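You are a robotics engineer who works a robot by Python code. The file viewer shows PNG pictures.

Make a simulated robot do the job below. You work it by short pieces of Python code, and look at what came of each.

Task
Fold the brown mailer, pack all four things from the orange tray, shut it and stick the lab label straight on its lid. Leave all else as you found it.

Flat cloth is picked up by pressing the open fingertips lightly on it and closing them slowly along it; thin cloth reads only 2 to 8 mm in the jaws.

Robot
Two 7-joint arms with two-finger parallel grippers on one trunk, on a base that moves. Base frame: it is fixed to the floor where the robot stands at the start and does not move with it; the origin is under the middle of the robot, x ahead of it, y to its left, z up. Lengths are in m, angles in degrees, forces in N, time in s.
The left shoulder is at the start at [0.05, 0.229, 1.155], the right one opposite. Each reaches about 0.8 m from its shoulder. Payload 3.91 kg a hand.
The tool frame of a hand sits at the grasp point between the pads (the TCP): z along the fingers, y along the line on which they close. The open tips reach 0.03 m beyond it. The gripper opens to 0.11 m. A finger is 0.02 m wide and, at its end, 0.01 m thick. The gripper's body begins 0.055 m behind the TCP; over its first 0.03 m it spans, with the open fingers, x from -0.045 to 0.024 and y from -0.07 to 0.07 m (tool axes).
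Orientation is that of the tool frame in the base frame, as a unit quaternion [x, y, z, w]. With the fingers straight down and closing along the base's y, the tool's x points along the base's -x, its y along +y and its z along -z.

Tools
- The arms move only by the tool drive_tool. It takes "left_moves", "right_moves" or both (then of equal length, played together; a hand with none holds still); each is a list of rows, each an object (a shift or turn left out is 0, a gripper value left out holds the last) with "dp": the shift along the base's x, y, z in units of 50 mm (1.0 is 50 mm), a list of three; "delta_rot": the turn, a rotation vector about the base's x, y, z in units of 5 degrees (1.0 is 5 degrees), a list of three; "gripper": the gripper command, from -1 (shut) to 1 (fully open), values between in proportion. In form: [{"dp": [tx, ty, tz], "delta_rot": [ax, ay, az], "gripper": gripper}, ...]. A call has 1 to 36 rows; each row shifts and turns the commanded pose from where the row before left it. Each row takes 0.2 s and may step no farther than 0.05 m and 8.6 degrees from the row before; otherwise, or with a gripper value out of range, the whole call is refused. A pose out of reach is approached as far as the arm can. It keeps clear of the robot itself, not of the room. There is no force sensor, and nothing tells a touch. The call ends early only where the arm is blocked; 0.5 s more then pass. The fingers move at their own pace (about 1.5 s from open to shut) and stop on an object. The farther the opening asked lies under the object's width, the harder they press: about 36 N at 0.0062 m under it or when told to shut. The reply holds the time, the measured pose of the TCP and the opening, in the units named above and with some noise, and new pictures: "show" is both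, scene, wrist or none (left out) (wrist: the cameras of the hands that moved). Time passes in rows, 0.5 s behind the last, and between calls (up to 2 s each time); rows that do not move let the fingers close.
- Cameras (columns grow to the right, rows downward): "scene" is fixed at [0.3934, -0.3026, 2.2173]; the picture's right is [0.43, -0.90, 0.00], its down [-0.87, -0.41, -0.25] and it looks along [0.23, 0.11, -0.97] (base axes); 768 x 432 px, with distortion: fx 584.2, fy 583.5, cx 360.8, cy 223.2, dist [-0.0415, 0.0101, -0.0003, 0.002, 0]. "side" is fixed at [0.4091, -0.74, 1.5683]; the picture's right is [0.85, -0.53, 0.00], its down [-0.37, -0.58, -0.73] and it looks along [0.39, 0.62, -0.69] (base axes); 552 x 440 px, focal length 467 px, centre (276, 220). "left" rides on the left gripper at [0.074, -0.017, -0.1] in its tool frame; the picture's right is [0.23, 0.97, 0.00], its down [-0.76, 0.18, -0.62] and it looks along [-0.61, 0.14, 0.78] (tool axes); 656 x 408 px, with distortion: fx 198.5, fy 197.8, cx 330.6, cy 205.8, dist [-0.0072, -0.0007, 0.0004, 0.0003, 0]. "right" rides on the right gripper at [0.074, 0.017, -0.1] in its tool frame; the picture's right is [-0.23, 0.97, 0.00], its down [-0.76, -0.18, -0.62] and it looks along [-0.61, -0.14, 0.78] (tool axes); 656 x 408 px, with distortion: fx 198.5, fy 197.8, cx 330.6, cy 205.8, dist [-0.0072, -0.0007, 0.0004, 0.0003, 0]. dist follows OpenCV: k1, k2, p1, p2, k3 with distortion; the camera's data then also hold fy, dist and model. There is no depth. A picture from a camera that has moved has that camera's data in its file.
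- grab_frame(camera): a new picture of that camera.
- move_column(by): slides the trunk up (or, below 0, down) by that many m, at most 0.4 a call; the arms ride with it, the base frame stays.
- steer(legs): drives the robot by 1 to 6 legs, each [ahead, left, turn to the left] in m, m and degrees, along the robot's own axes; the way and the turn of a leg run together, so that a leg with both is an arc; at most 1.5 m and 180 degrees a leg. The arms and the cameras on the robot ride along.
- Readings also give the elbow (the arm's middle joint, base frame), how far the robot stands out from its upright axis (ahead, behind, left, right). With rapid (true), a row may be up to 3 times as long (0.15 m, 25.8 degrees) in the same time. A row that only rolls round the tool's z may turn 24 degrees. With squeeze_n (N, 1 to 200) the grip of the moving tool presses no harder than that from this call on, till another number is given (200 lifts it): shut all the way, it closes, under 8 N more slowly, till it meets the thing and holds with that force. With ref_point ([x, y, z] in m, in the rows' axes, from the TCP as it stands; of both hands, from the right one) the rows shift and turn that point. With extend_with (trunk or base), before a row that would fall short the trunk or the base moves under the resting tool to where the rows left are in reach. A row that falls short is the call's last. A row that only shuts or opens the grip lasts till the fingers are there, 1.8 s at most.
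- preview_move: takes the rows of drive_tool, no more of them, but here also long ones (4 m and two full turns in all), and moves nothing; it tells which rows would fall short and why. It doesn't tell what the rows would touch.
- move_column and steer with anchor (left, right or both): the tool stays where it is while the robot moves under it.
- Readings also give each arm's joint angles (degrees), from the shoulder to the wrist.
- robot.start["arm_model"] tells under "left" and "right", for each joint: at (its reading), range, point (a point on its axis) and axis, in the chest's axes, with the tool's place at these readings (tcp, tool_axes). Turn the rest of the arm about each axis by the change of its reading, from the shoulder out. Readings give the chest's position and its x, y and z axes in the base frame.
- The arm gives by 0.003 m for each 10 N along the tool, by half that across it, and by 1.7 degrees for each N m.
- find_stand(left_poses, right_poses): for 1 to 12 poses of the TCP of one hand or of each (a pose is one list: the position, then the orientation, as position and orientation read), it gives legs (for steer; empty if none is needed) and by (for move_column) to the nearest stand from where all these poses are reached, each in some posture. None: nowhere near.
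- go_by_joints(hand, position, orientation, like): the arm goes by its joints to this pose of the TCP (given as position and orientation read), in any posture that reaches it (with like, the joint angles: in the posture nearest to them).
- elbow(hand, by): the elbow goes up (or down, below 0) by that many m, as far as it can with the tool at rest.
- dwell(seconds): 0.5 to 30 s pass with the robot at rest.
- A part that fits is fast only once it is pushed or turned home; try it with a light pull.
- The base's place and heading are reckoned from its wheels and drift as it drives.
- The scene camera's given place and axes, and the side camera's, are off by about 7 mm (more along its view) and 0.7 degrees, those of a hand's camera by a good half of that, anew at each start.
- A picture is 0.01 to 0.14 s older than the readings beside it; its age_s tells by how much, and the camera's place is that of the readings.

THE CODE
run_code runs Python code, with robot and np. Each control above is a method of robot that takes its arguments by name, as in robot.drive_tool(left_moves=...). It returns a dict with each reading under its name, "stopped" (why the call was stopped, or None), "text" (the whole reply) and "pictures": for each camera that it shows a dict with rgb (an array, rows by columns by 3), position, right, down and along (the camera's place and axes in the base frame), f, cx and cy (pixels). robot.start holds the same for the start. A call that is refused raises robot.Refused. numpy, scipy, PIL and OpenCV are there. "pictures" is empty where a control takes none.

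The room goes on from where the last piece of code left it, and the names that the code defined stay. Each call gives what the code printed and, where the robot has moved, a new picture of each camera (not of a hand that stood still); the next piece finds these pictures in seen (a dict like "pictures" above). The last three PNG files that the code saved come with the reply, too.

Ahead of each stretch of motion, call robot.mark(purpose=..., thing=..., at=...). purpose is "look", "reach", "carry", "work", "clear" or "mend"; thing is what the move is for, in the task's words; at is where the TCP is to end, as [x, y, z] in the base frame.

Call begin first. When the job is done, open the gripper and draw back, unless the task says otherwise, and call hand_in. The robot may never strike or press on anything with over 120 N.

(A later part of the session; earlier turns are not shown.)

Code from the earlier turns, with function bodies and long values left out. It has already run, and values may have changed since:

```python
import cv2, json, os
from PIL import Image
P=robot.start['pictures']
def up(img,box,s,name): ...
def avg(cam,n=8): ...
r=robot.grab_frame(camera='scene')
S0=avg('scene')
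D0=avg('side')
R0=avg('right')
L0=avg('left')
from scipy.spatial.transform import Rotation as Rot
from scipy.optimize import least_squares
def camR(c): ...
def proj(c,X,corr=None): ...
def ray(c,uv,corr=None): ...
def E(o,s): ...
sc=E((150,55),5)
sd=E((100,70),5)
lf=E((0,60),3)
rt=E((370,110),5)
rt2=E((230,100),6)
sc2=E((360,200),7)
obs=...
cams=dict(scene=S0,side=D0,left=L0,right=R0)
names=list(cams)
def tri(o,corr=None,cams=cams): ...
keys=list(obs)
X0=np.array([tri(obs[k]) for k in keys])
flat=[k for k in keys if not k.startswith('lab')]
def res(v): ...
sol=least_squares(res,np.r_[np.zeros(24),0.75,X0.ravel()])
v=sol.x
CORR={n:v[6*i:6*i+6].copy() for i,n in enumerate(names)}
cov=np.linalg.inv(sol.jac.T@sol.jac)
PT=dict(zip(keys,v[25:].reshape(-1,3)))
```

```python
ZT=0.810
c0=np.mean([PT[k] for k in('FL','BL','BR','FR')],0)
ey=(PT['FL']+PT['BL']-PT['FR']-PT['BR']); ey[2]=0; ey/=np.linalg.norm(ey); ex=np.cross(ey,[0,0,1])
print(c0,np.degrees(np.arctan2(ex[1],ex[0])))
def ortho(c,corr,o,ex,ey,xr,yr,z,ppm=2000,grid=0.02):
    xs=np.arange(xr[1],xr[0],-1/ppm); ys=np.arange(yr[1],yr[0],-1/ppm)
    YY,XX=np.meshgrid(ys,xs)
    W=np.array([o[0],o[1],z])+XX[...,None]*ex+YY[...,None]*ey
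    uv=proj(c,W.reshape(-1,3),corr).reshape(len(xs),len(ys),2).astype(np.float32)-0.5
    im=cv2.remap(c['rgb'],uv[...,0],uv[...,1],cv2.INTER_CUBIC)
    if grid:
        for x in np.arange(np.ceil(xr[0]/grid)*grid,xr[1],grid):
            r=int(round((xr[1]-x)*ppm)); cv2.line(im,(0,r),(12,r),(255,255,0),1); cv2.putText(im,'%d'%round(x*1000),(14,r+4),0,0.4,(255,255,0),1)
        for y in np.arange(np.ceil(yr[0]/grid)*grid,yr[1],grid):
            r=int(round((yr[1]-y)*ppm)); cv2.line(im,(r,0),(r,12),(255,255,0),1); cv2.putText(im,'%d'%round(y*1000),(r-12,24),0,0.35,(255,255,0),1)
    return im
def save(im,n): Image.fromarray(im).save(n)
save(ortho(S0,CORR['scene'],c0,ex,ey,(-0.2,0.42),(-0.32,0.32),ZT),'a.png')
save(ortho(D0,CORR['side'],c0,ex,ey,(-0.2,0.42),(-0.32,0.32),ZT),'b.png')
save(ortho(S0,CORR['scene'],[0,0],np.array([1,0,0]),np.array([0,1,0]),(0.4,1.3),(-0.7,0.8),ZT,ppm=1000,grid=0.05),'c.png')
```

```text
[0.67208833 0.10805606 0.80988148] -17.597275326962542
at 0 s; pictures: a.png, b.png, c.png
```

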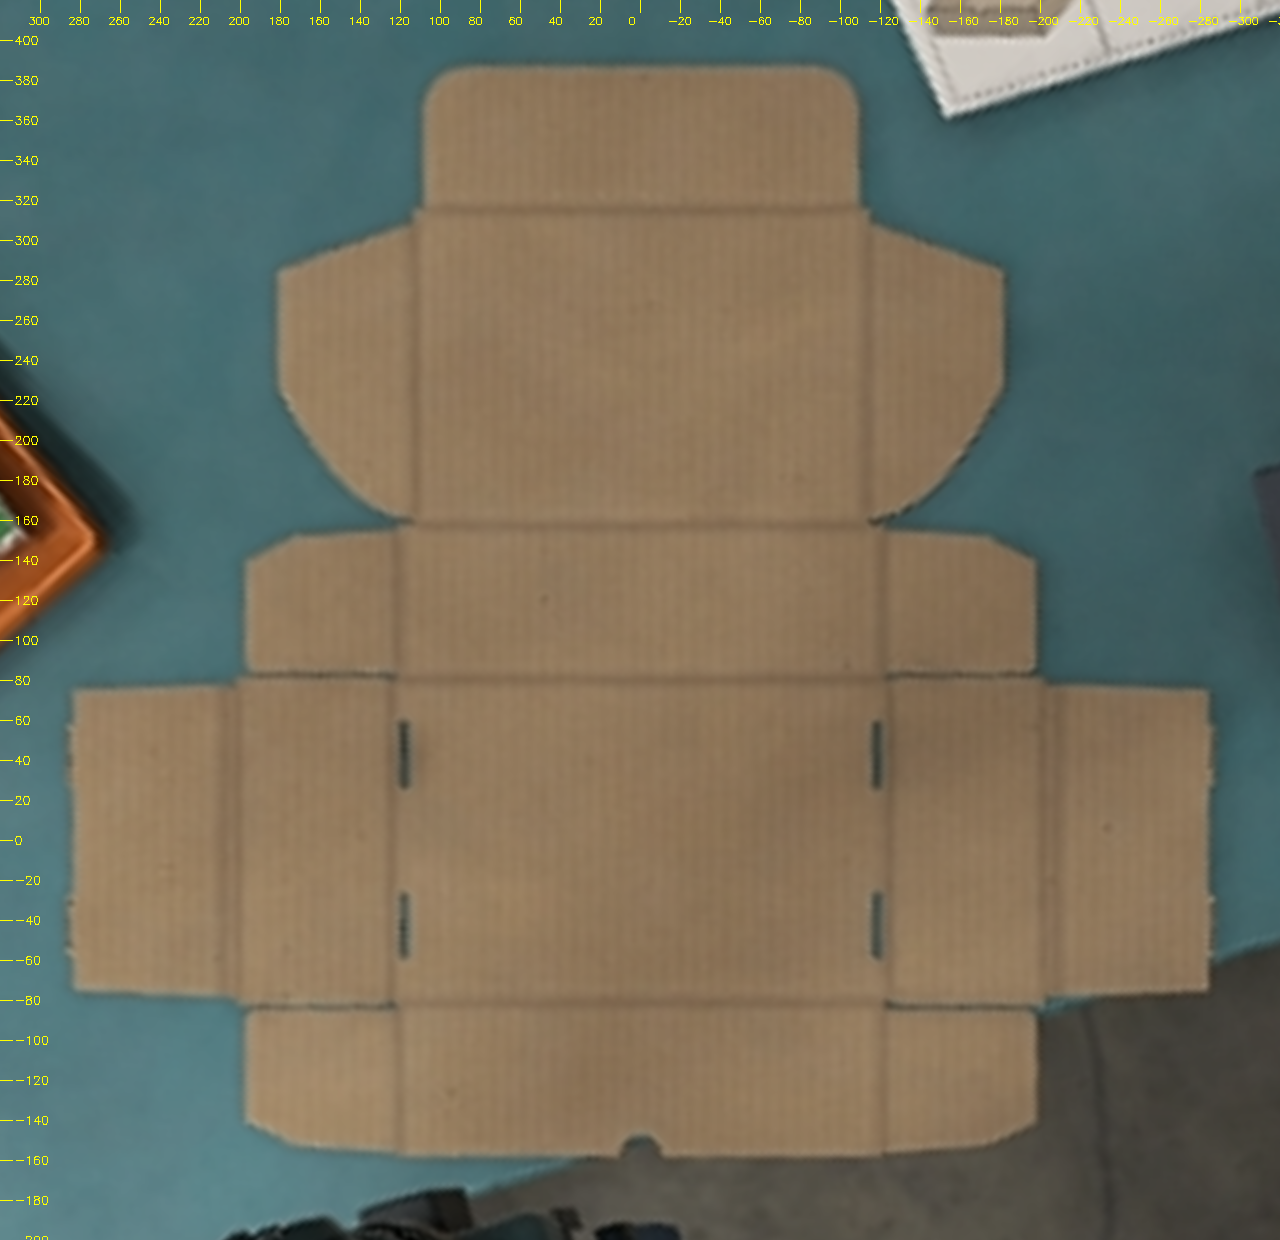

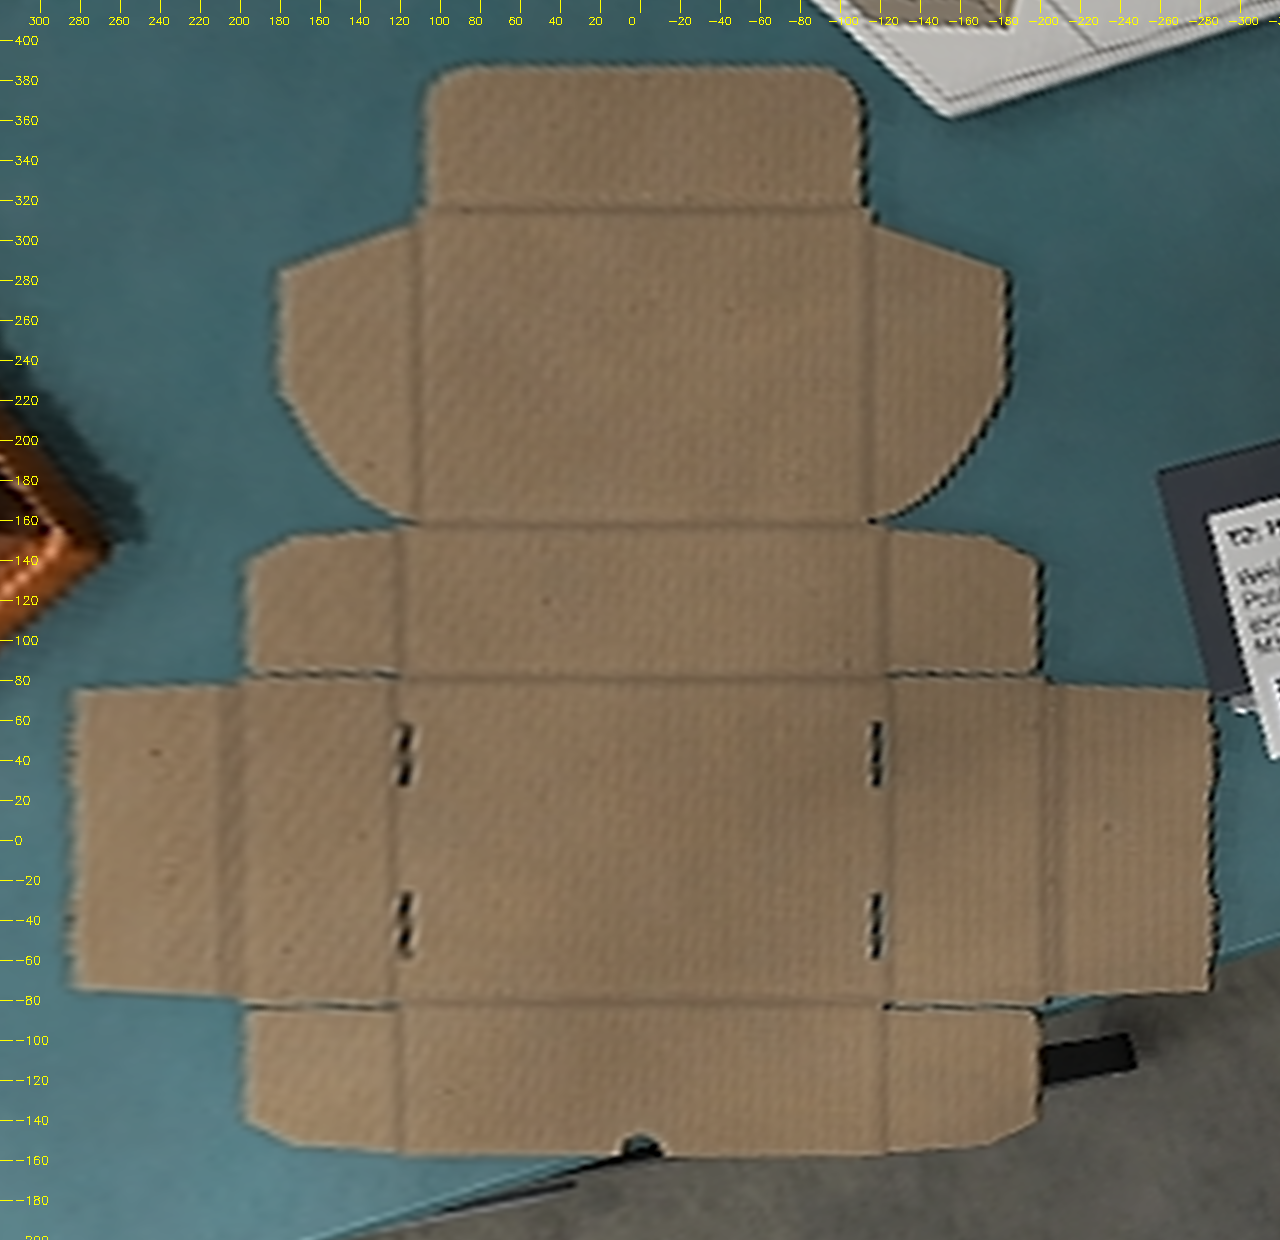

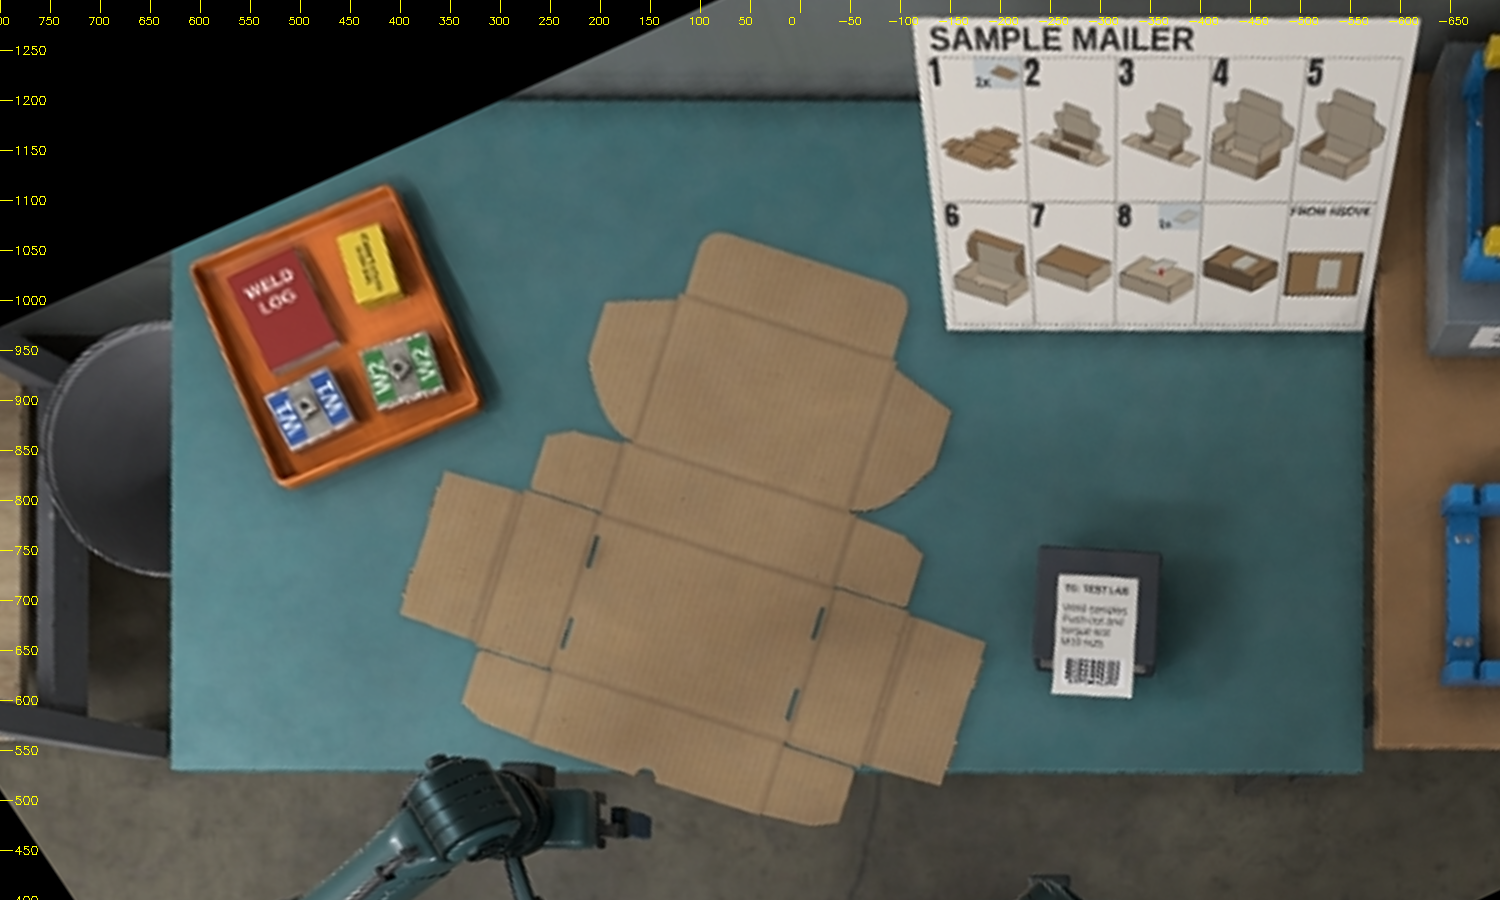

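```python
AM=robot.start['arm_model']
def fk(h,q,full=False):
    m=AM[h]; R=np.eye(3); t=np.zeros(3); pts=[]
    for i in range(7):
        a=np.array(m['axis'][i]); a=a/np.linalg.norm(a); p=np.array(m['point'][i])
        pts.append(R@p+t)
        Ri=Rot.from_rotvec(a*np.radians(q[i]-m['at'][i])).as_matrix()
        t=R@(p-Ri@p)+t; R=R@Ri
    T=R@np.array(m['tcp'])+t; A=R@np.array(m['tool_axes']).T
    return (T,A,np.array(pts)) if full else (T,A)
def unit(a): a=np.array(a,float); return a/np.linalg.norm(a)
def frame(z,x=None,y=None):
    z=unit(z)
    if x is not None:
        x=np.array(x,float); x=unit(x-z*(x@z)); y=np.cross(z,x)
    else:
        y=np.array(y,float); y=unit(y-z*(y@z)); x=np.cross(y,z)
    return np.array([x,y,z]).T
def rv(axis,deg): return Rot.from_rotvec(unit(axis)*np.radians(deg)).as_matrix()
ST=dict(robot.start)
def pose(h,r=None):
    r=r or ST
    return np.array(r[h+'_position']),Rot.from_quat(r[h+'_orientation']).as_matrix()
CMD={h:pose(h) for h in('left','right')}
def row(a,b,g=None):
    d=dict(dp=[float(x) for x in (b[0]-a[0])/0.05],delta_rot=[float(x) for x in np.degrees(Rot.from_matrix(b[1]@a[1].T).as_rotvec())/5])
    if g is not None: d['gripper']=float(g)
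    return d
def prev(left=None,right=None,shift=np.zeros(3)):
    kw={}
    for h,ps in(('left',left),('right',right)):
        if ps is None: continue
        a=CMD[h]; rows=[]
        for p in ps:
            b=(p[0]-shift,p[1]); rows.append(row(a,b)); a=b
        kw[h+'_moves']=rows
    r=robot.preview_move(**kw); return r
Z=np.array([0,0,1.])
def B(u,v,w=0): return np.array([c0[0],c0[1],ZT])+ex*u/1000+ey*v/1000+Z*w/1000
# front-wall pinch
zf=ex*np.cos(np.radians(30))+ey*np.sin(np.radians(30))
Rp=frame(zf,x=-ey); tip=B(-128,-88,-1); Pp=tip-0.03*zf
def about(ps,o,ax,deg): R=rv(ax,deg); return (o+R@(ps[0]-o),R@ps[1])
arc=[about((Pp,Rp),B(-81,0,0),ey,a) for a in(0,30,60,90,125)]
for sh in([0.12,0.08,0],[0.2,0.08,0]):
    r=prev(right=[(Pp-0.06*zf,Rp)]+arc,shift=np.array(sh)); print(r['text']); 
print(r.keys())
print(robot.find_stand(right_poses=[list(p)+list(Rot.from_matrix(R).as_quat()) for p,R in arc])['text'])
up(S0['rgb'],(0,170,400,432),3.5,'a.png')
up(D0['rgb'],(0,30,160,440),3.5,'b.png')
```

```text
right hand would fall short: row 1, 2, 3, 4, 5, 6 (row 1: joint 2, 4 at its end (1 is at the shoulder); short by 0.237 m and 84.0 degrees; another posture of the arm reaches the last pose; with extend_with the robot looks for a place from which the rows are in reach)
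right hand would fall short: row 1, 2, 3, 4, 5, 6 (row 1: joint 4 at its end (1 is at the shoulder); short by 0.281 m and 94.0 degrees; another posture of the arm reaches the last pose; with extend_with the robot looks for a place from which the rows are in reach)
dict_keys(['stopped', 'text', 'right hand would fall short', 'pictures'])
legs: [[0.15, 0.0, 0.0]]
by: -0.1
at 0 s; pictures: scene, side, a.png, b.png
```

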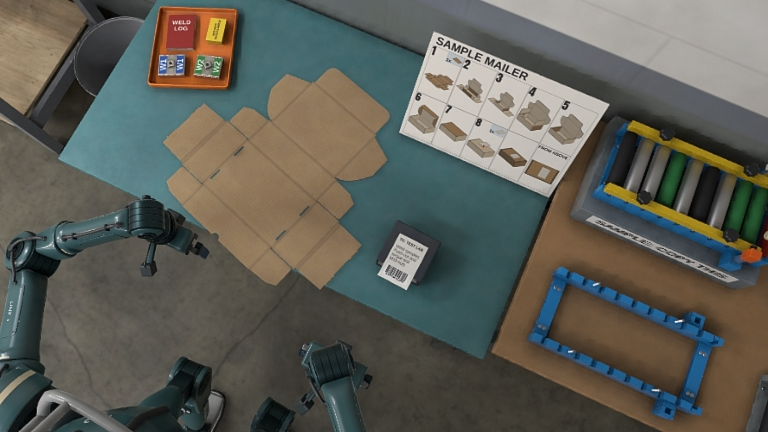

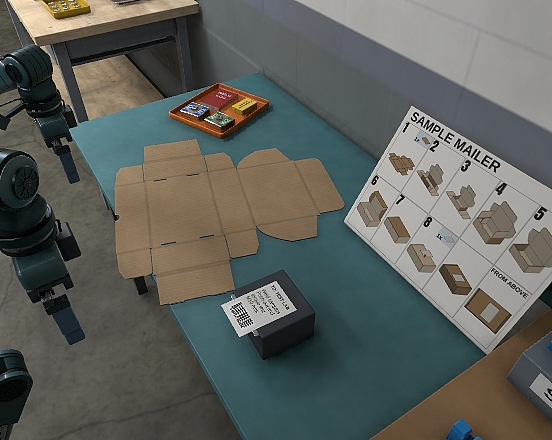

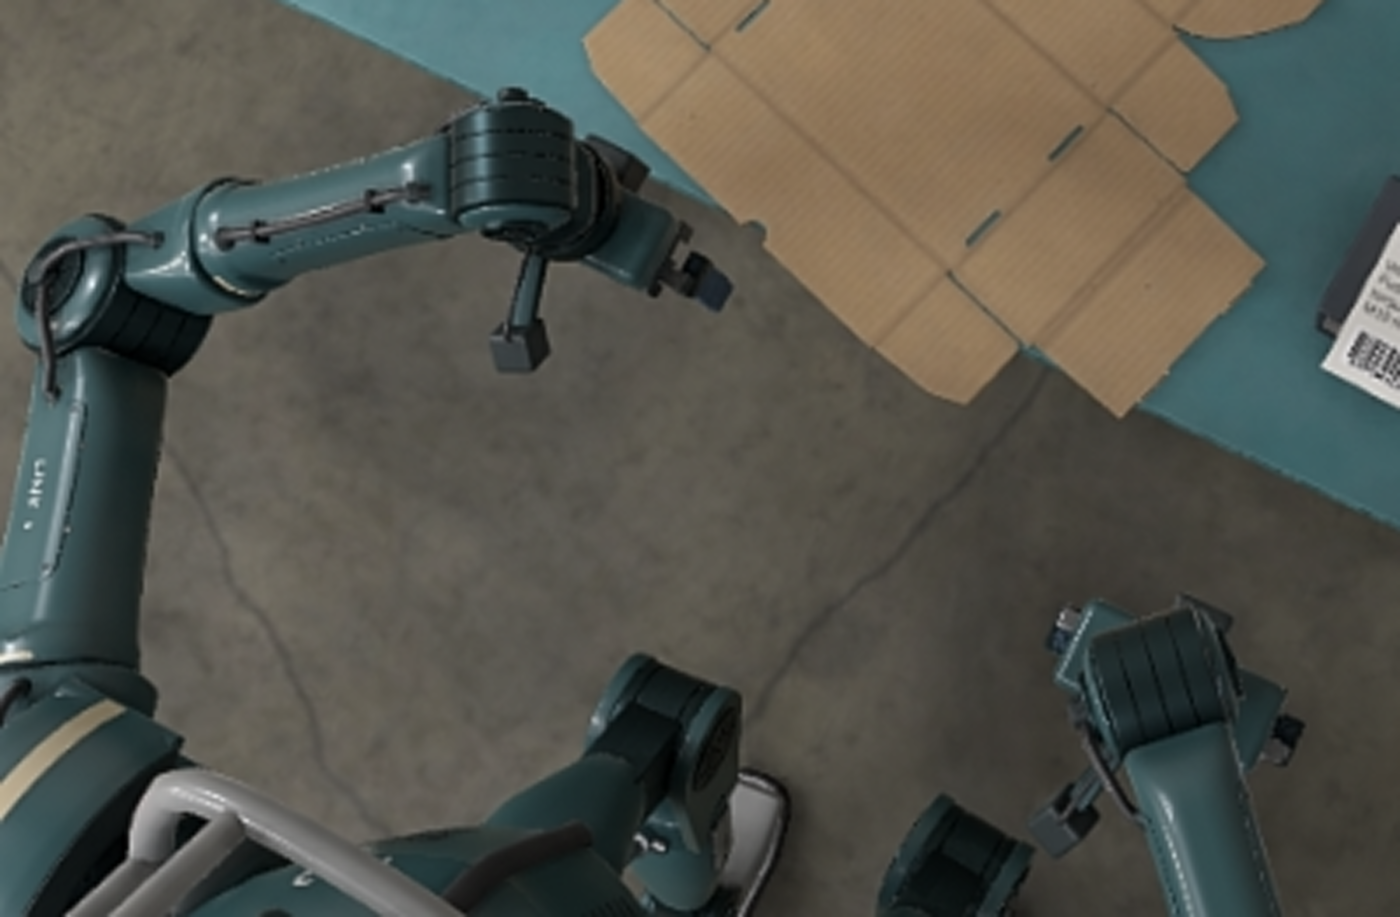

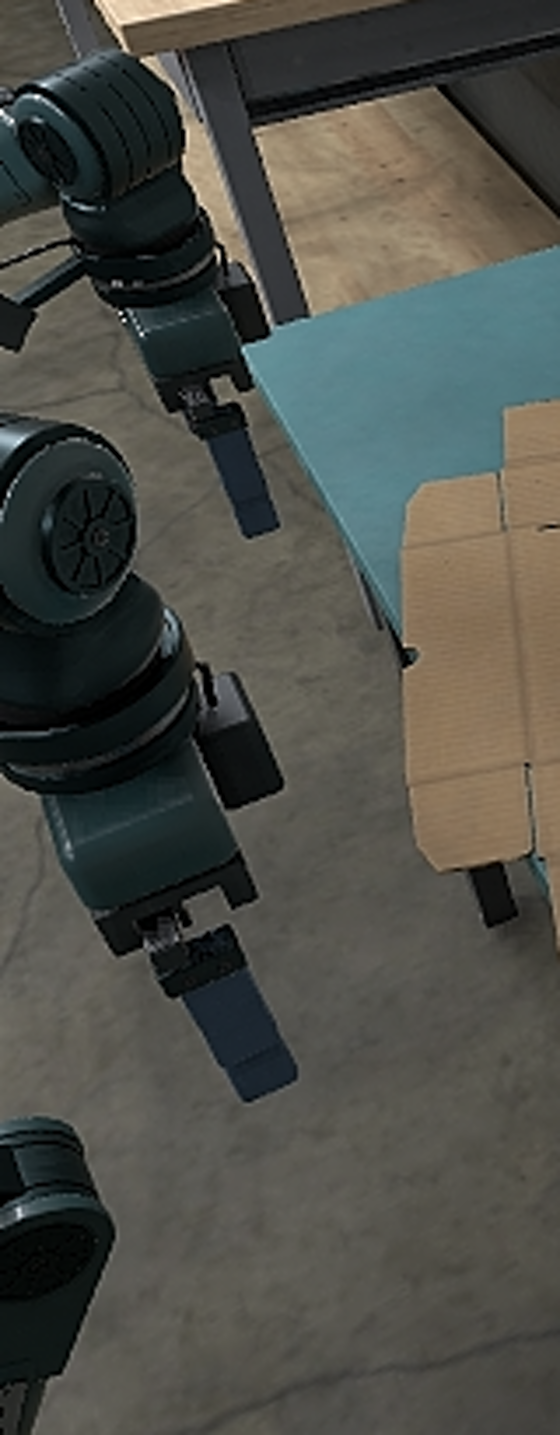

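```python
LIM=np.array(AM['left']['range'])
_ax={h:np.array([unit(a) for a in AM[h]['axis']]) for h in AM}; _pt={h:np.array(AM[h]['point']) for h in AM}
def _rod(a,t):
    K=np.array([[0,-a[2],a[1]],[a[2],0,-a[0]],[-a[1],a[0],0]]); return np.eye(3)+np.sin(t)*K+(1-np.cos(t))*K@K
def fkj(h,q):
    m=AM[h]; R=np.eye(3); t=np.zeros(3); P_=[];A_=[]
    for i in range(7):
        a=_ax[h][i]; p=_pt[h][i]; P_.append(R@p+t); A_.append(R@a)
        Ri=_rod(a,np.radians(q[i]-m['at'][i])); t=R@(p-Ri@p)+t; R=R@Ri
    T=R@np.array(m['tcp'])+t; A=R@np.array(m['tool_axes']).T; P_=np.array(P_);A_=np.array(A_)
    J=np.vstack([np.cross(A_,T-P_).T,A_.T*0.2]); return T,A,J,P_
def ik(h,ps,q0,chest,it=40,center=0.3):
    p=ps[0]-chest; q=np.array(q0,float); mid=LIM.mean(1); hw=(LIM[:,1]-LIM[:,0])/2
    for k in range(it):
        T,A,J,P_=fkj(h,q); e=np.r_[p-T,0.2*Rot.from_matrix(ps[1]@A.T).as_rotvec()]
        Ji=J.T@np.linalg.inv(J@J.T+1e-4*np.eye(6)); dq=Ji@e
        if k<it-6: dq+=(np.eye(7)-Ji@J)@(-center*((q-mid)/hw)**5)
        n=np.abs(dq).max(); dq*=min(1,0.4/max(n,1e-9))
        q=np.clip(q+np.degrees(dq),LIM[:,0],LIM[:,1])
    T,A,J,P_=fkj(h,q); e=np.r_[p-T,0.2*Rot.from_matrix(ps[1]@A.T).as_rotvec()]
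    return q,np.linalg.norm(e),P_[3]+chest
def margin(q): return min((q-LIM[:,0]).min(),(LIM[:,1]-q).min())
def sols(h,ps,chest,n=30,seed=0):
    rg=np.random.default_rng(seed); out=[]
    for i in range(n):
        q,e,el=ik(h,ps,LIM[:,0]+rg.random(7)*(LIM[:,1]-LIM[:,0]),chest,60)
        if e<1e-3 and not any(np.abs(q-o[0]).max()<35 for o in out): out.append((q,el))
    return out
def follow(h,pss,q0,chest,pr=True):
    q=np.array(q0,float); worst=(999,0)
    for ps in pss:
        q,e,el=ik(h,ps,q,chest,20)
        if pr: print('  ',q.round(0),'err %.3f'%e,'m %.0f'%margin(q),el.round(2))
        worst=(min(worst[0],margin(q)),max(worst[1],e))
    return q,worst
np.set_printoptions(suppress=True,linewidth=160)
for chest in([0.15,0.08,1.155],[0.2,0.08,1.10],[0.15,0.08,1.05]):
  chest=np.array(chest); print('chest',chest)
  for sx in(-1,1):
    Rp=frame(zf,x=sx*ey); arc=[about((Pp,Rp),B(-81,0,0),ey,a) for a in(0,20,40,60,80,100,125)]
    for q,el in sols('right',arc[0],chest):
        qe,w=follow('right',arc,q,chest,False); print(sx,q.round(0),el.round(2),'->',qe.round(0),np.round(w,3))
```

```text
chest [0.15  0.08  1.155]
-1 [ -36.  -12.  -21.  106.   -5.   15. -108.] [ 0.04 -0.08  0.9 ] -> [ 52.  28. -57.  81.  99. -84. -22.] [10.295  0.   ]
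-1 [  4.  26. -75. 106. -83. -62.   9.] [ 0.23 -0.27  0.87] -> [ 53.  29. -59.  81. 100. -83. -22.] [13.42  0.  ]
1 [ -30.    1.  -32.  106. -130.  -21. -153.] [ 0.06 -0.14  0.88] -> [ 61.  32. -73.  81. -70.  75. -24.] [0.    0.089]
1 [  23.   27.  -96.  106.  -72.  -79. -167.] [ 0.31 -0.27  0.89] -> [  48.   26.  -51.   81.   94.  -88. -172.] [0.    0.103]
1 [-40. -23. -14. 106. 134. -20. -73.] [ 0.03 -0.02  0.92] -> [  63.  -23.   73.  105.  115.  115. -106.] [0.    0.344]
1 [ -5.  23. -63. 106.  90.  53.   8.] [ 0.18 -0.25  0.86] -> [  63.  -23.   73.  105.  115.  115. -106.] [0.    0.344]
1 [-34.  -7. -25. 106.  20.  16.  51.] [ 0.04 -0.1   0.89] -> [ 45.  23. -44.  81.  89. -92. 159.] [2.245 0.   ]
chest [0.2  0.08 1.1 ]
-1 [-19.  22. -59. 120. -94. -48.  -3.] [ 0.16 -0.25  0.82] -> [ 55.  37. -59.  99. 104. -81. -10.] [0.706 0.   ]
-1 [-50. -14. -26. 120. -21.  13. -98.] [ 0.03 -0.07  0.9 ] -> [ 54.  36. -59.  99. 103. -81. -10.] [0.706 0.   ]
1 [ -43.   -2.  -34.  120. -136.  -17. -156.] [ 0.05 -0.13  0.86] -> [ 64.  40. -73.  99. -69.  73. -13.] [0.    0.151]
1 [-53. -21. -22. 120. 133. -18. -75.] [ 0.03 -0.03  0.91] -> [  55.  -23.   42.  115.  112.  115. -109.] [0.  0.4]
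1 [-11.  25. -67. 120.  91.  57.  -3.] [ 0.2  -0.27  0.82] -> [  55.  -23.   42.  115.  112.  115. -109.] [0.  0.4]
1 [-47.  -7. -30. 120.  17.  13.  48.] [ 0.04 -0.1   0.88] -> [ 49.  33. -51.  99.  99. -87. 171.] [0.    0.003]
chest [0.15 0.08 1.05]
-1 [-41. -15. -28. 126. -29.  -2. -90.] [ 0.02 -0.06  0.82] -> [ 66.  33. -63.  87. 111. -85. -13.] [1.8 0. ]
-1 [ 15.  29. -81. 126. -68. -73. -10.] [ 0.28 -0.28  0.78] -> [ 67.  33. -63.  87. 111. -85. -13.] [1.8 0. ]
-1 [ -44.  -20.  -26.  126. -114.    5.   -8.] [ 0.01 -0.04  0.83] -> [ 75.  35. -75.  87. -61.  78. 164.] [0.    0.122]
-1 [-27.   6. -42. 126. 101.  28. 153.] [ 0.08 -0.17  0.77] -> [ 85. -23.  86. 115.  93. 115.  68.] [0.    0.355]
1 [ -42.  -17.  -28.  126. -148.    2. -153.] [ 0.02 -0.05  0.82] -> [ 77.  36. -78.  87. -59.  76. -17.] [0.    0.109]
1 [-31.   1. -38. 126. -80. -21. 151.] [ 0.06 -0.14  0.78] -> [ 66.  33. -62.  87. 110. -85. 167.] [0.    0.006]
1 [-16.  16. -51. 126. 103.  41. -21.] [ 0.13 -0.22  0.76] -> [  77.  -23.   71.  111.   95.  115. -112.] [0.    0.379]
1 [-42. -17. -27. 126.  38.  -2.  22.] [ 0.02 -0.05  0.82] -> [ 66.  33. -62.  87. 110. -85. 167.] [0.    0.006]
at 0 s; pictures: none, as the robot has not moved
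```

```python
def handpts(g):
    segs=[]
    def box(x0,x1,y0,y1,z0,z1):
        c=[(x,y,z) for x in(x0,x1) for y in(y0,y1) for z in(z0,z1)]
        for i in range(8):
            for j in range(i+1,8):
                if bin(i^j).count('1')==1: segs.append((c[i],c[j]))
    for s in(-1,1): box(-.01,.01,s*g/2,s*(g/2+.01),-.055,.03)
    box(-.045,.024,-.07,.07,-.085,-.055)
    return np.array(segs)
def overlay(c,corr,segs,box,s,name=None,col=(255,0,255),im=None):
    x0,y0,x1,y1=box
    if im is None: im=cv2.resize(c['rgb'][y0:y1,x0:x1],None,fx=s,fy=s,interpolation=cv2.INTER_CUBIC)
    R=camR(c)
    for a,b in segs:
        L=np.linspace(a,b,6)
        if ((L-c['position'])@R[:,2]).min()<0.01: continue
        uv=(proj(c,L,corr)-[x0,y0])*s-0.5
        if np.abs(uv).max()>2e4: continue
        cv2.polylines(im,[np.round(uv*8).astype(np.int32)],False,col,1,cv2.LINE_AA,3)
    if name: save(im,name)
    return im
def hsegs(h,r=None):
    r=r or ST; p,R=pose(h,r); return handpts(r[h+'_grip_width'])@R.T+p
hs=np.concatenate([hsegs('left'),hsegs('right')])
a=overlay(R0,CORR['right'],hsegs('right'),(150,120,550,300),3.5)
b=overlay(L0,CORR['left'],hsegs('left'),(120,120,520,300),3.5)
save(np.vstack([a,b]),'a.png')
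a=overlay(D0,CORR['side'],hs,(20,100,110,200),8); b=overlay(D0,CORR['side'],hs,(5,250,95,350),8); save(np.hstack([a,b]),'b.png')
a=overlay(S0,CORR['scene'],hs,(130,200,220,290),8); b=overlay(S0,CORR['scene'],hs,(290,330,380,420),8); save(np.hstack([a,b]),'c.png')
```

```text
at 0 s; pictures: a.png, b.png, c.png
```

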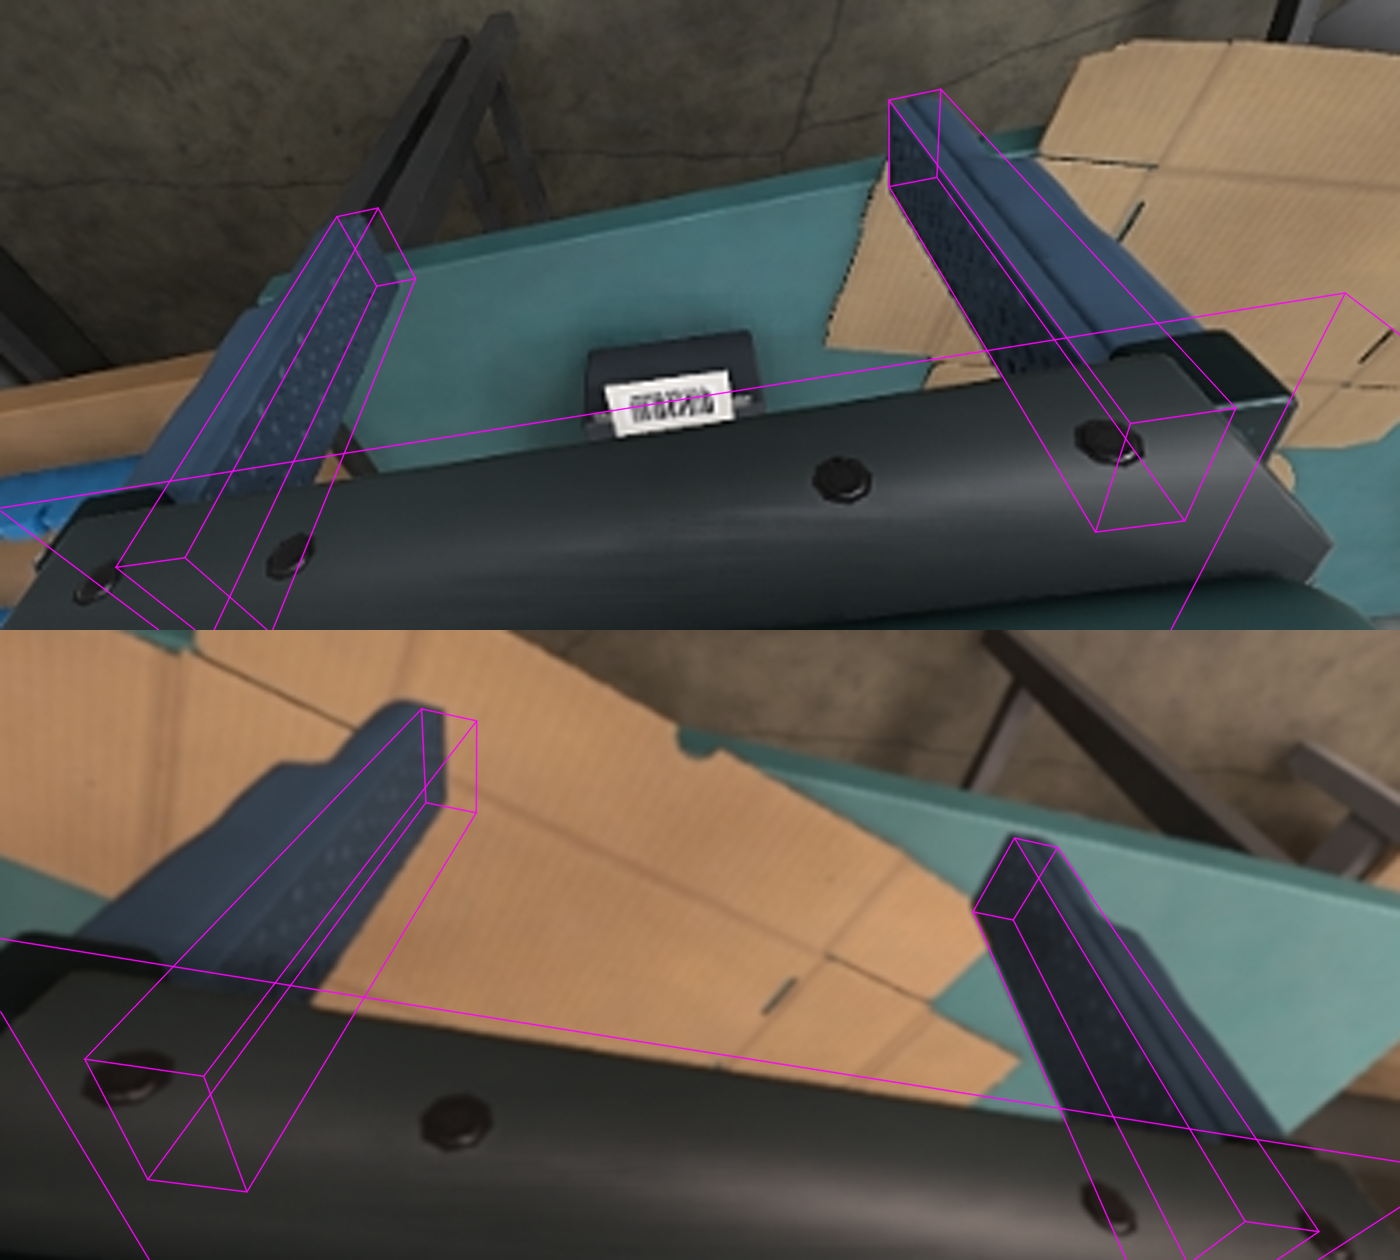

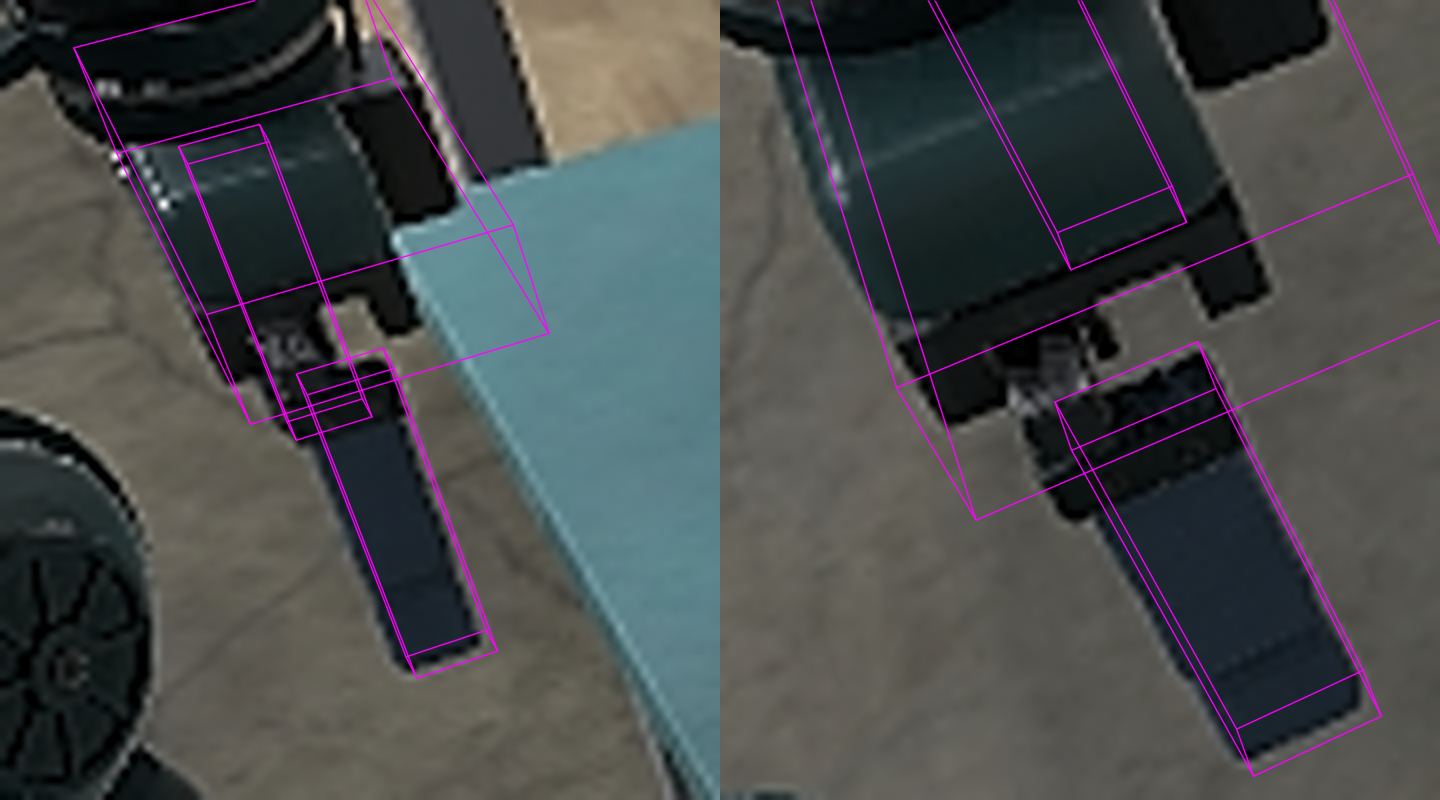

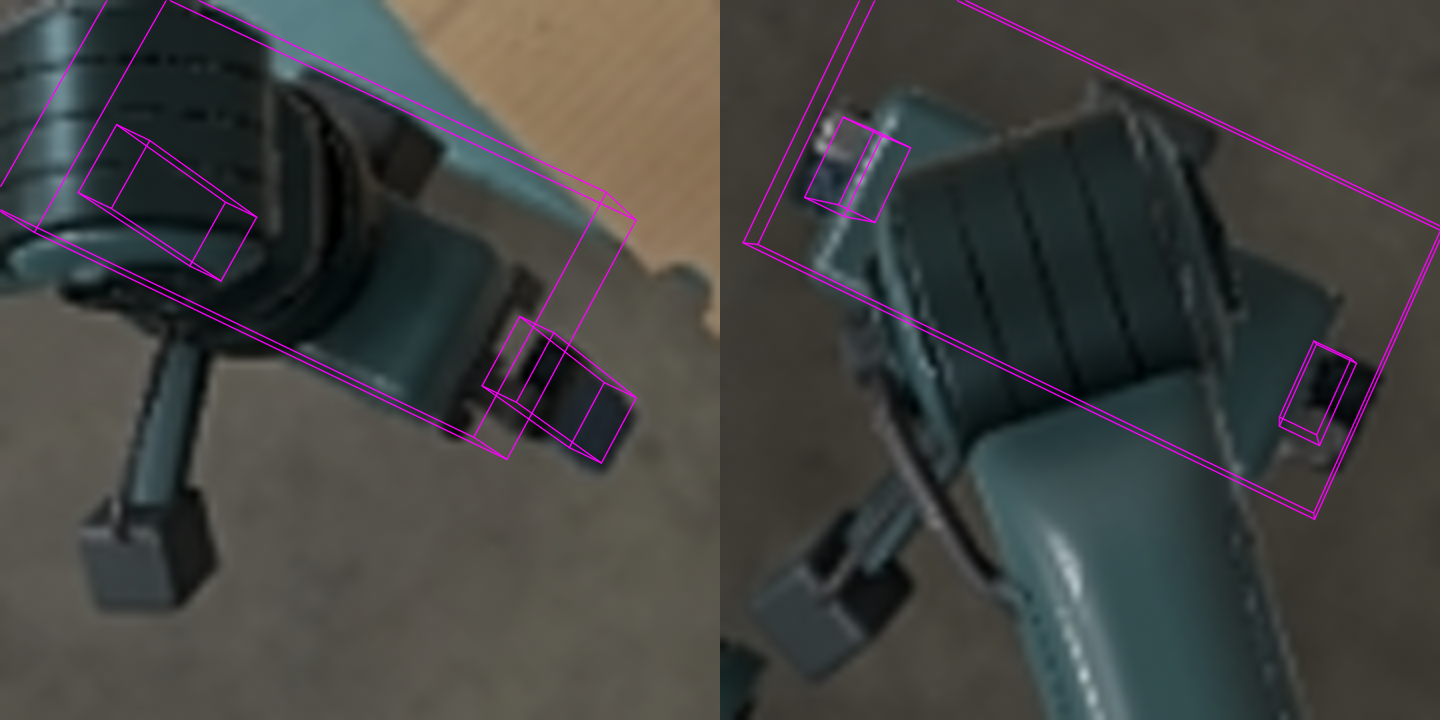

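```python
# general bundle: frames = list of (camname, camdict); OB = (frame idx, point name or fixed xyz, uv, sigma)
FR=[('scene',S0),('side',D0),('left',L0),('right',R0)]; fi={n:i for i,(n,_) in enumerate(FR)}
OB=[(fi[n],k,uv,0.4) for k in obs for n,uv in obs[k].items()]
def toolpt(h,xyz,r=None):
    p,R=pose(h,r); return p+R@(np.array(xyz)/1000)
e1=E((120,120),3.5); e2=E((20,100),8); e3=E((5,250),8); e4=E((130,200),8)
# fingertip corners in the hand cameras are kept in tool coordinates
NOM={h:dict(position=np.array([0.074,s*0.017,-0.1])) for h,s in(('left',-1),('right',1))}
FING=[('right',(10,55,30),rt2(1044,303)),('right',(-10,55,30),rt2(1044,447)),('right',(10,-55,30),rt2(138,490)),('right',(-10,-55,30),rt2(205,608)),
('left',(10,-55,30),e1(444,82)),('left',(-10,-55,30),e1(446,173)),('left',(10,55,30),e1(1014,206)),('left',(-10,55,30),e1(972,275))]
def toolcam(h):
    c=dict(P[h]); p,R=pose(h,robot.start); 
    for k in('right','down','along'): c[k]=R.T@c[k]
    print(h,R.T@(c['position']-p),c['right'],c['down'],c['along'])
    c['position']=NOM[h]['position']; return c
TC={h:toolcam(h) for h in NOM}
FIX=[(1,toolpt('left',(10,-63,29.5)),e2(402,675),.7),(1,toolpt('left',(-10,-63,29.5)),e2(483,645),.7),
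(1,toolpt('right',(10,-63,29.5)),e3(520,762),.9),(1,toolpt('right',(-10,-63,29.5)),e3(645,706),.9),
(0,toolpt('left',(10,-63,29.5)),e4(598,474),.7),(0,toolpt('left',(-10,-63,29.5)),e4(637,405),.7)]
ZPRIOR=None
def bundle(pr=True):
    global CORR,PT,ZT
    keys=list(dict.fromkeys(o[1] for o in OB)); ki={k:i for i,k in enumerate(keys)}
    def res(v):
        C={n:v[6*i:6*i+6] for i,n in enumerate(names)}; X=v[25:].reshape(-1,3); r=[]
        for f,(n,c) in enumerate(FR):
            oo=[o for o in OB if o[0]==f]
            if oo: r+=list(((proj(c,X[[ki[o[1]] for o in oo]],C[n])-np.array([o[2] for o in oo]))/np.array([[o[3]] for o in oo])).ravel())
        for f,x,uv,s in FIX: r+=list((proj(FR[f][1],x,C[FR[f][0]])[0]-uv)/s)
        for h,x,uv in FING: r+=list((proj(TC[h],np.array(x)/1000,C[h])[0]-uv)/0.8)
        for k in keys:
            if k in flat: r.append((X[ki[k],2]-v[24])/0.001)
        if ZPRIOR: r.append((v[24]-ZPRIOR)/0.0005)
        for n in names:
            s=1 if n in('scene','side') else .55
            r+=list(C[n][:3]/(np.array([.004,.004,.007])*s))+list(C[n][3:]/(np.radians(.45)*s))
        return np.array(r)
    sol=least_squares(res,np.r_[np.concatenate([CORR[n] for n in names]),ZT,np.array([PT[k] for k in keys]).ravel()])
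    v=sol.x; CORR={n:v[6*i:6*i+6].copy() for i,n in enumerate(names)}; PT.update(dict(zip(keys,v[25:].reshape(-1,3)))); ZT=v[24]
    cov=np.linalg.inv(sol.jac.T@sol.jac)
    print('z',v[24],np.sqrt(cov[24,24]),'rms',np.sqrt(np.mean(sol.fun**2)),'sd xy',np.sqrt(np.diag(cov)[25:27]))
    for n in names: print(n,(CORR[n][:3]*1000).round(1),np.degrees(CORR[n][3:]).round(2))
bundle()
c0=np.mean([PT[k] for k in('FL','BL','BR','FR')],0)
ey=(PT['FL']+PT['BL']-PT['FR']-PT['BR']); ey[2]=0; ey/=np.linalg.norm(ey); ex=np.cross(ey,[0,0,1])
print(c0,np.degrees(np.arctan2(ex[1],ex[0])))
def onz(c,corr,uv,z):
    p,d=ray(c,uv,corr); return p+d*(z-p[2])/d[2]
print('table corner',onz(S0,CORR['scene'],sc2(862,1116),ZT-.003),onz(S0,CORR['scene'],(58,159),ZT-.003))
for k in('lab1','lab2','lab3','lab4'): print(k,PT[k].round(4))
```

```text
left [ 0.0741     -0.01839676 -0.101637  ] [0.2268     0.97399805 0.001948  ] [-0.7632      0.17894204 -0.62084336] [-0.605       0.13933232  0.78398023]
right [ 0.073   0.0163 -0.1006] [-0.227   0.9739  0.0008] [-0.7618 -0.1771 -0.623 ] [-0.6067 -0.1419  0.7822]
z 0.8050240269184459 0.00112958554309952 rms 0.5550151658439421 sd xy [0.00142345 0.00180013]
scene [ -0.9   2.4 -13.8] [-0.57  0.27  0.44]
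side [-3.1 -2.8  5.6] [-0.11  0.34  0.3 ]
left [ 0.2  0.6 11.8] [-0.07  0.22 -0.07]
right [ 1.7 -0.5  1.9] [0.23 0.31 0.08]
[0.67677513 0.11095946 0.80497176] -17.70067684641903
table corner [ 0.53132802 -0.56374028  0.80202403] [0.53560882 0.636488   0.80202403]
lab1 [ 0.7129 -0.2602  0.8787]
lab2 [ 0.7101 -0.3355  0.8768]
lab3 [ 0.5955 -0.3291  0.8762]
lab4 [ 0.5997 -0.2526  0.8753]
at 0 s; pictures: none, as the robot has not moved
```

```python
from scipy.interpolate import PchipInterpolator
GR={'left':1.0,'right':1.0}
def gcmd(w): return float(np.clip(w/0.055-1,-1,1))      # opening in m -> command
def tipp(tip,R): return (np.array(tip,float)-0.03*R[:,2],R)   # pose from the fingertip centre
def sample(keys,n=None,v=0.04,w=7.0,ease=True,smooth=True):
    # keys: list of (pos,R[,grip[,slow]]); first is the start
    Ps=np.array([k[0] for k in keys]); Q=[Rot.from_matrix(k[1]).as_quat() for k in keys]
    for i in range(1,len(Q)):
        if Q[i]@Q[i-1]<0: Q[i]=-Q[i]
    G=[]; 
    for k in keys: G.append(k[2] if len(k)>2 and k[2] is not None else G[-1])
    s=[0]
    for i in range(1,len(keys)):
        a=np.degrees(Rot.from_matrix(keys[i][1]@keys[i-1][1].T).magnitude())
        sl=keys[i][3] if len(keys[i])>3 else 1
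        s.append(s[-1]+sl*max(np.linalg.norm(Ps[i]-Ps[i-1])/v,a/w,abs(G[i]-G[i-1])/0.3,0.05))
    s=np.array(s); D=np.c_[Ps,np.array(Q),G]
    if smooth: f=PchipInterpolator(s,D)
    else: f=lambda t:np.array([np.interp(t,s,D[:,j]) for j in range(8)]).T
    n0=n
    n=n or int(np.ceil(s[-1]))+(2 if ease else 0)
    while True:
        wt=np.ones(n)
        if ease and n>=4: wt[0]=wt[-1]=0.35; wt[1]=wt[-2]=0.75
        t=np.cumsum(wt)/wt.sum()*s[-1]; X=f(t)
        out=[(x[:3],Rot.from_quat(x[3:7]).as_matrix(),float(np.clip(x[7],-1,1))) for x in X]
        a=keys[0]; ok=True
        for b in out:
            if np.linalg.norm(b[0]-a[0])>0.0495 or np.degrees(Rot.from_matrix(b[1]@a[1].T).magnitude())>8.5: ok=False
            a=b
        if ok: return out
        n+=1
def plan(left=None,right=None,**kw):
    K={h:[CMD[h]+(GR[h],)]+list(k) for h,k in(('left',left),('right',right)) if k is not None}
    S={h:sample(K[h],**kw) for h in K}
    while len({len(x) for x in S.values()})>1:
        n=max(len(x) for x in S.values()); kw['n']=n; S={h:sample(K[h],**kw) for h in K}
    return S
def torows(S,i0=0,i1=None):
    kw={}
    for h,ps in S.items():
        a=CMD[h]; rows=[]
        for b in ps[i0:i1]: rows.append(row(a,b,b[2])); a=b
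        kw[h+'_moves']=rows
    return kw
def chest(): return np.array(ST['chest position'])
def report():
    for h in CMD:
        p,R=pose(h); print(h,p.round(4),'err mm',((p-CMD[h][0])*1000).round(1),'deg',np.degrees(Rot.from_matrix(R@CMD[h][1].T).as_rotvec()).round(1),'w',ST[h+'_grip_width'],ST[h+'_joint angles'])
    print('t',ST['time_s'],'chest',ST['chest position'],'stopped',ST['stopped'])
def upd(r):
    ST.update({k:v for k,v in r.items() if k not in('pictures',)}); return r
def check(S):
    n=len(next(iter(S.values())))
    r=robot.preview_move(**torows(S,0,36)); print(n,'rows:',r['text']); return 'fall short' not in r['text'] or 'no row' in r['text']
def run(S,rep=True,**kw):
    n=len(next(iter(S.values()))); m=int(np.ceil(n/36)); step=int(np.ceil(n/m))
    for i in range(0,n,step):
        r=upd(robot.drive_tool(**torows(S,i,i+step),**kw))
        if r['stopped']:
            print('STOPPED',r['text'])
            for h in S: CMD[h]=pose(h)
            return False
        for h in S:
            b=S[h][min(i+step,n)-1]; CMD[h]=(b[0],b[1]); GR[h]=b[2]
    if rep: report()
    return True
def mark(purpose,thing,at): robot.mark(purpose=purpose,thing=thing,at=[float(x) for x in at])
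X_,Y_=np.array([1.,0,0]),np.array([0,1.,0])
d2=np.radians
zf=ex*np.cos(d2(35))+ey*np.sin(d2(35)); Rp=frame(zf,x=-ey); pin=tipp(B(-132,-88,-1),Rp)
arc=[about(pin,B(-81,0,-1),ey,a) for a in(0,20,40,60,80,100,125)]
Lh=tipp(B(25,50,0),frame(-Z,x=-ex))
def Cb(u,v,w): return np.array([0.58+u/1000,0.09+v/1000,ZT+w/1000])
qR=[4,26,-75,106,-83,-62,9]; qL=ST['left_joint angles']
for ch in([0.18,0.09,1.155],[0.18,0.09,1.11]):
    ch=np.array(ch); print('CH',ch)
    print('R pinch'); q,_=follow('right',[(pin[0]-0.05*zf,Rp)]+arc,qR,ch)
    print('L hold'); q,_=follow('left',[Lh],qL,ch)
    print('L under'); Ru=frame([0.15,-0.9,-0.42],x=Z); 
    for s_ in sols('left',tipp(Cb(190,120,10),Ru),ch): print('  camera up',s_[0].round(0),s_[1].round(2))
    print('L side'); follow('left',[tipp(Cb(-60,290,-10),frame([np.cos(d2(a)),0,-np.sin(d2(a))],y=Y_)) for a in(90,70,50,30)],qL,ch)
print(onz(S0,CORR['scene'],(195,358),0.45))
```

```text
CH [0.18  0.09  1.155]
R pinch
   [ -5.  34. -78. 112. -94. -63.  14.] err 0.000 m 32 [ 0.21 -0.3   0.89]
   [ -1.  30. -73. 109. -89. -57.  12.] err 0.000 m 35 [ 0.23 -0.28  0.88]
   [ -4.  31. -65. 125. -58. -54.  -6.] err 0.000 m 19 [ 0.22 -0.28  0.88]
   [  1.  30. -58. 134. -22. -64. -19.] err 0.000 m 10 [ 0.25 -0.28  0.88]
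   [ 13.  31. -50. 136.  12. -76. -18.] err 0.000 m 8 [ 0.3  -0.28  0.89]
   [ 27.  35. -48. 128.  44. -77. -12.] err 0.000 m 16 [ 0.36 -0.3   0.93]
   [ 38.  37. -51. 113.  72. -74. -13.] err 0.000 m 31 [ 0.4  -0.32  0.96]
   [ 45.  34. -54.  90.  99. -79. -21.] err 0.000 m 36 [ 0.43 -0.3   0.98]
L hold
   [ 71.  14. -82.  67.  72. -85.  35.] err 0.000 m 30 [0.52 0.38 1.06]
L under
  camera up [ 42.  21. -28.  49. -81.  74. -89.] [0.44 0.42 0.95]
  camera up [  78.  -11.  125.   49.  128.   95. -134.] [0.53 0.28 1.08]
  camera up [  82.   26. -138.   49. -152.  -57.   54.] [0.51 0.44 1.1 ]
  camera up [  63.   33.  -89.   49.  -23.   57. -104.] [0.47 0.47 1.03]
  camera up [ 41.  18. -19.  49.  91. -78.  92.] [0.44 0.41 0.94]
  camera up [  71.  -14.  108.   49.  -36. -100.   52.] [0.52 0.26 1.05]
L side
   [ 46.  69. -69. 123.  66. -81.  52.] err 0.000 m 21 [0.33 0.6  1.07]
   [ 35.  78. -69. 135.  40. -66.  66.] err 0.000 m 9 [0.28 0.62 1.09]
   [ 19.  81. -70. 139.  -2. -58.  88.] err 0.000 m 5 [0.26 0.62 1.09]
   [  3.  77. -70. 134. -44. -61. 109.] err 0.000 m 10 [0.24 0.62 1.07]
CH [0.18 0.09 1.11]
R pinch
   [ -6.  36. -77. 122. -90. -62.   5.] err 0.000 m 22 [ 0.21 -0.3   0.85]
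   [ -2.  31. -71. 118. -84. -56.   3.] err 0.000 m 26 [ 0.23 -0.28  0.84]
   [ -4.  30. -64. 133. -51. -58. -16.] err 0.000 m 11 [ 0.22 -0.28  0.83]
   [  2.  26. -54. 141. -18. -72. -27.] err 0.000 m 3 [ 0.25 -0.26  0.83]
   [ 16.  26. -46. 140.  16. -86. -20.] err 0.000 m 4 [ 0.32 -0.26  0.84]
   [ 33.  34. -46. 131.  49. -83.  -7.] err 0.000 m 13 [ 0.39 -0.3   0.9 ]
   [ 45.  39. -51. 116.  77. -76.  -8.] err 0.000 m 28 [ 0.42 -0.32  0.94]
   [ 51.  36. -55.  93. 103. -80. -16.] err 0.000 m 35 [ 0.44 -0.31  0.95]
L hold
   [ 77.  16. -84.  71.  77. -88.  37.] err 0.000 m 27 [0.53 0.38 1.04]
L under
  camera up [ 44.  26. -31.  58. -78.  74. -81.] [0.44 0.44 0.92]
  camera up [  85.  -14.  128.   58.  123.   98. -134.] [0.53 0.26 1.07]
  camera up [  90.   29. -139.   58. -152.  -55.   57.] [0.51 0.46 1.09]
  camera up [ 66.  37. -85.  58. -29.  55. -96.] [0.47 0.49 1.01]
  camera up [ 42.  22. -22.  58.  94. -78. 100.] [0.44 0.43 0.91]
  camera up [  82.  -16.  119.   58.  -48. -101.   48.] [0.53 0.25 1.06]
L side
   [ 52.  72. -68. 126.  73. -85.  53.] err 0.000 m 18 [0.33 0.61 1.05]
   [ 43.  81. -69. 140.  48. -69.  64.] err 0.000 m 4 [0.28 0.62 1.07]
   [ 28.  87. -72. 144.   7. -59.  86.] err 0.016 m 0 [0.25 0.63 1.08]
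   [ 11.  84. -75. 142. -38. -63. 108.] err 0.000 m 2 [0.25 0.62 1.06]
[0.20753449 0.15327775 0.45      ]
at 0 s; pictures: none, as the robot has not moved
```

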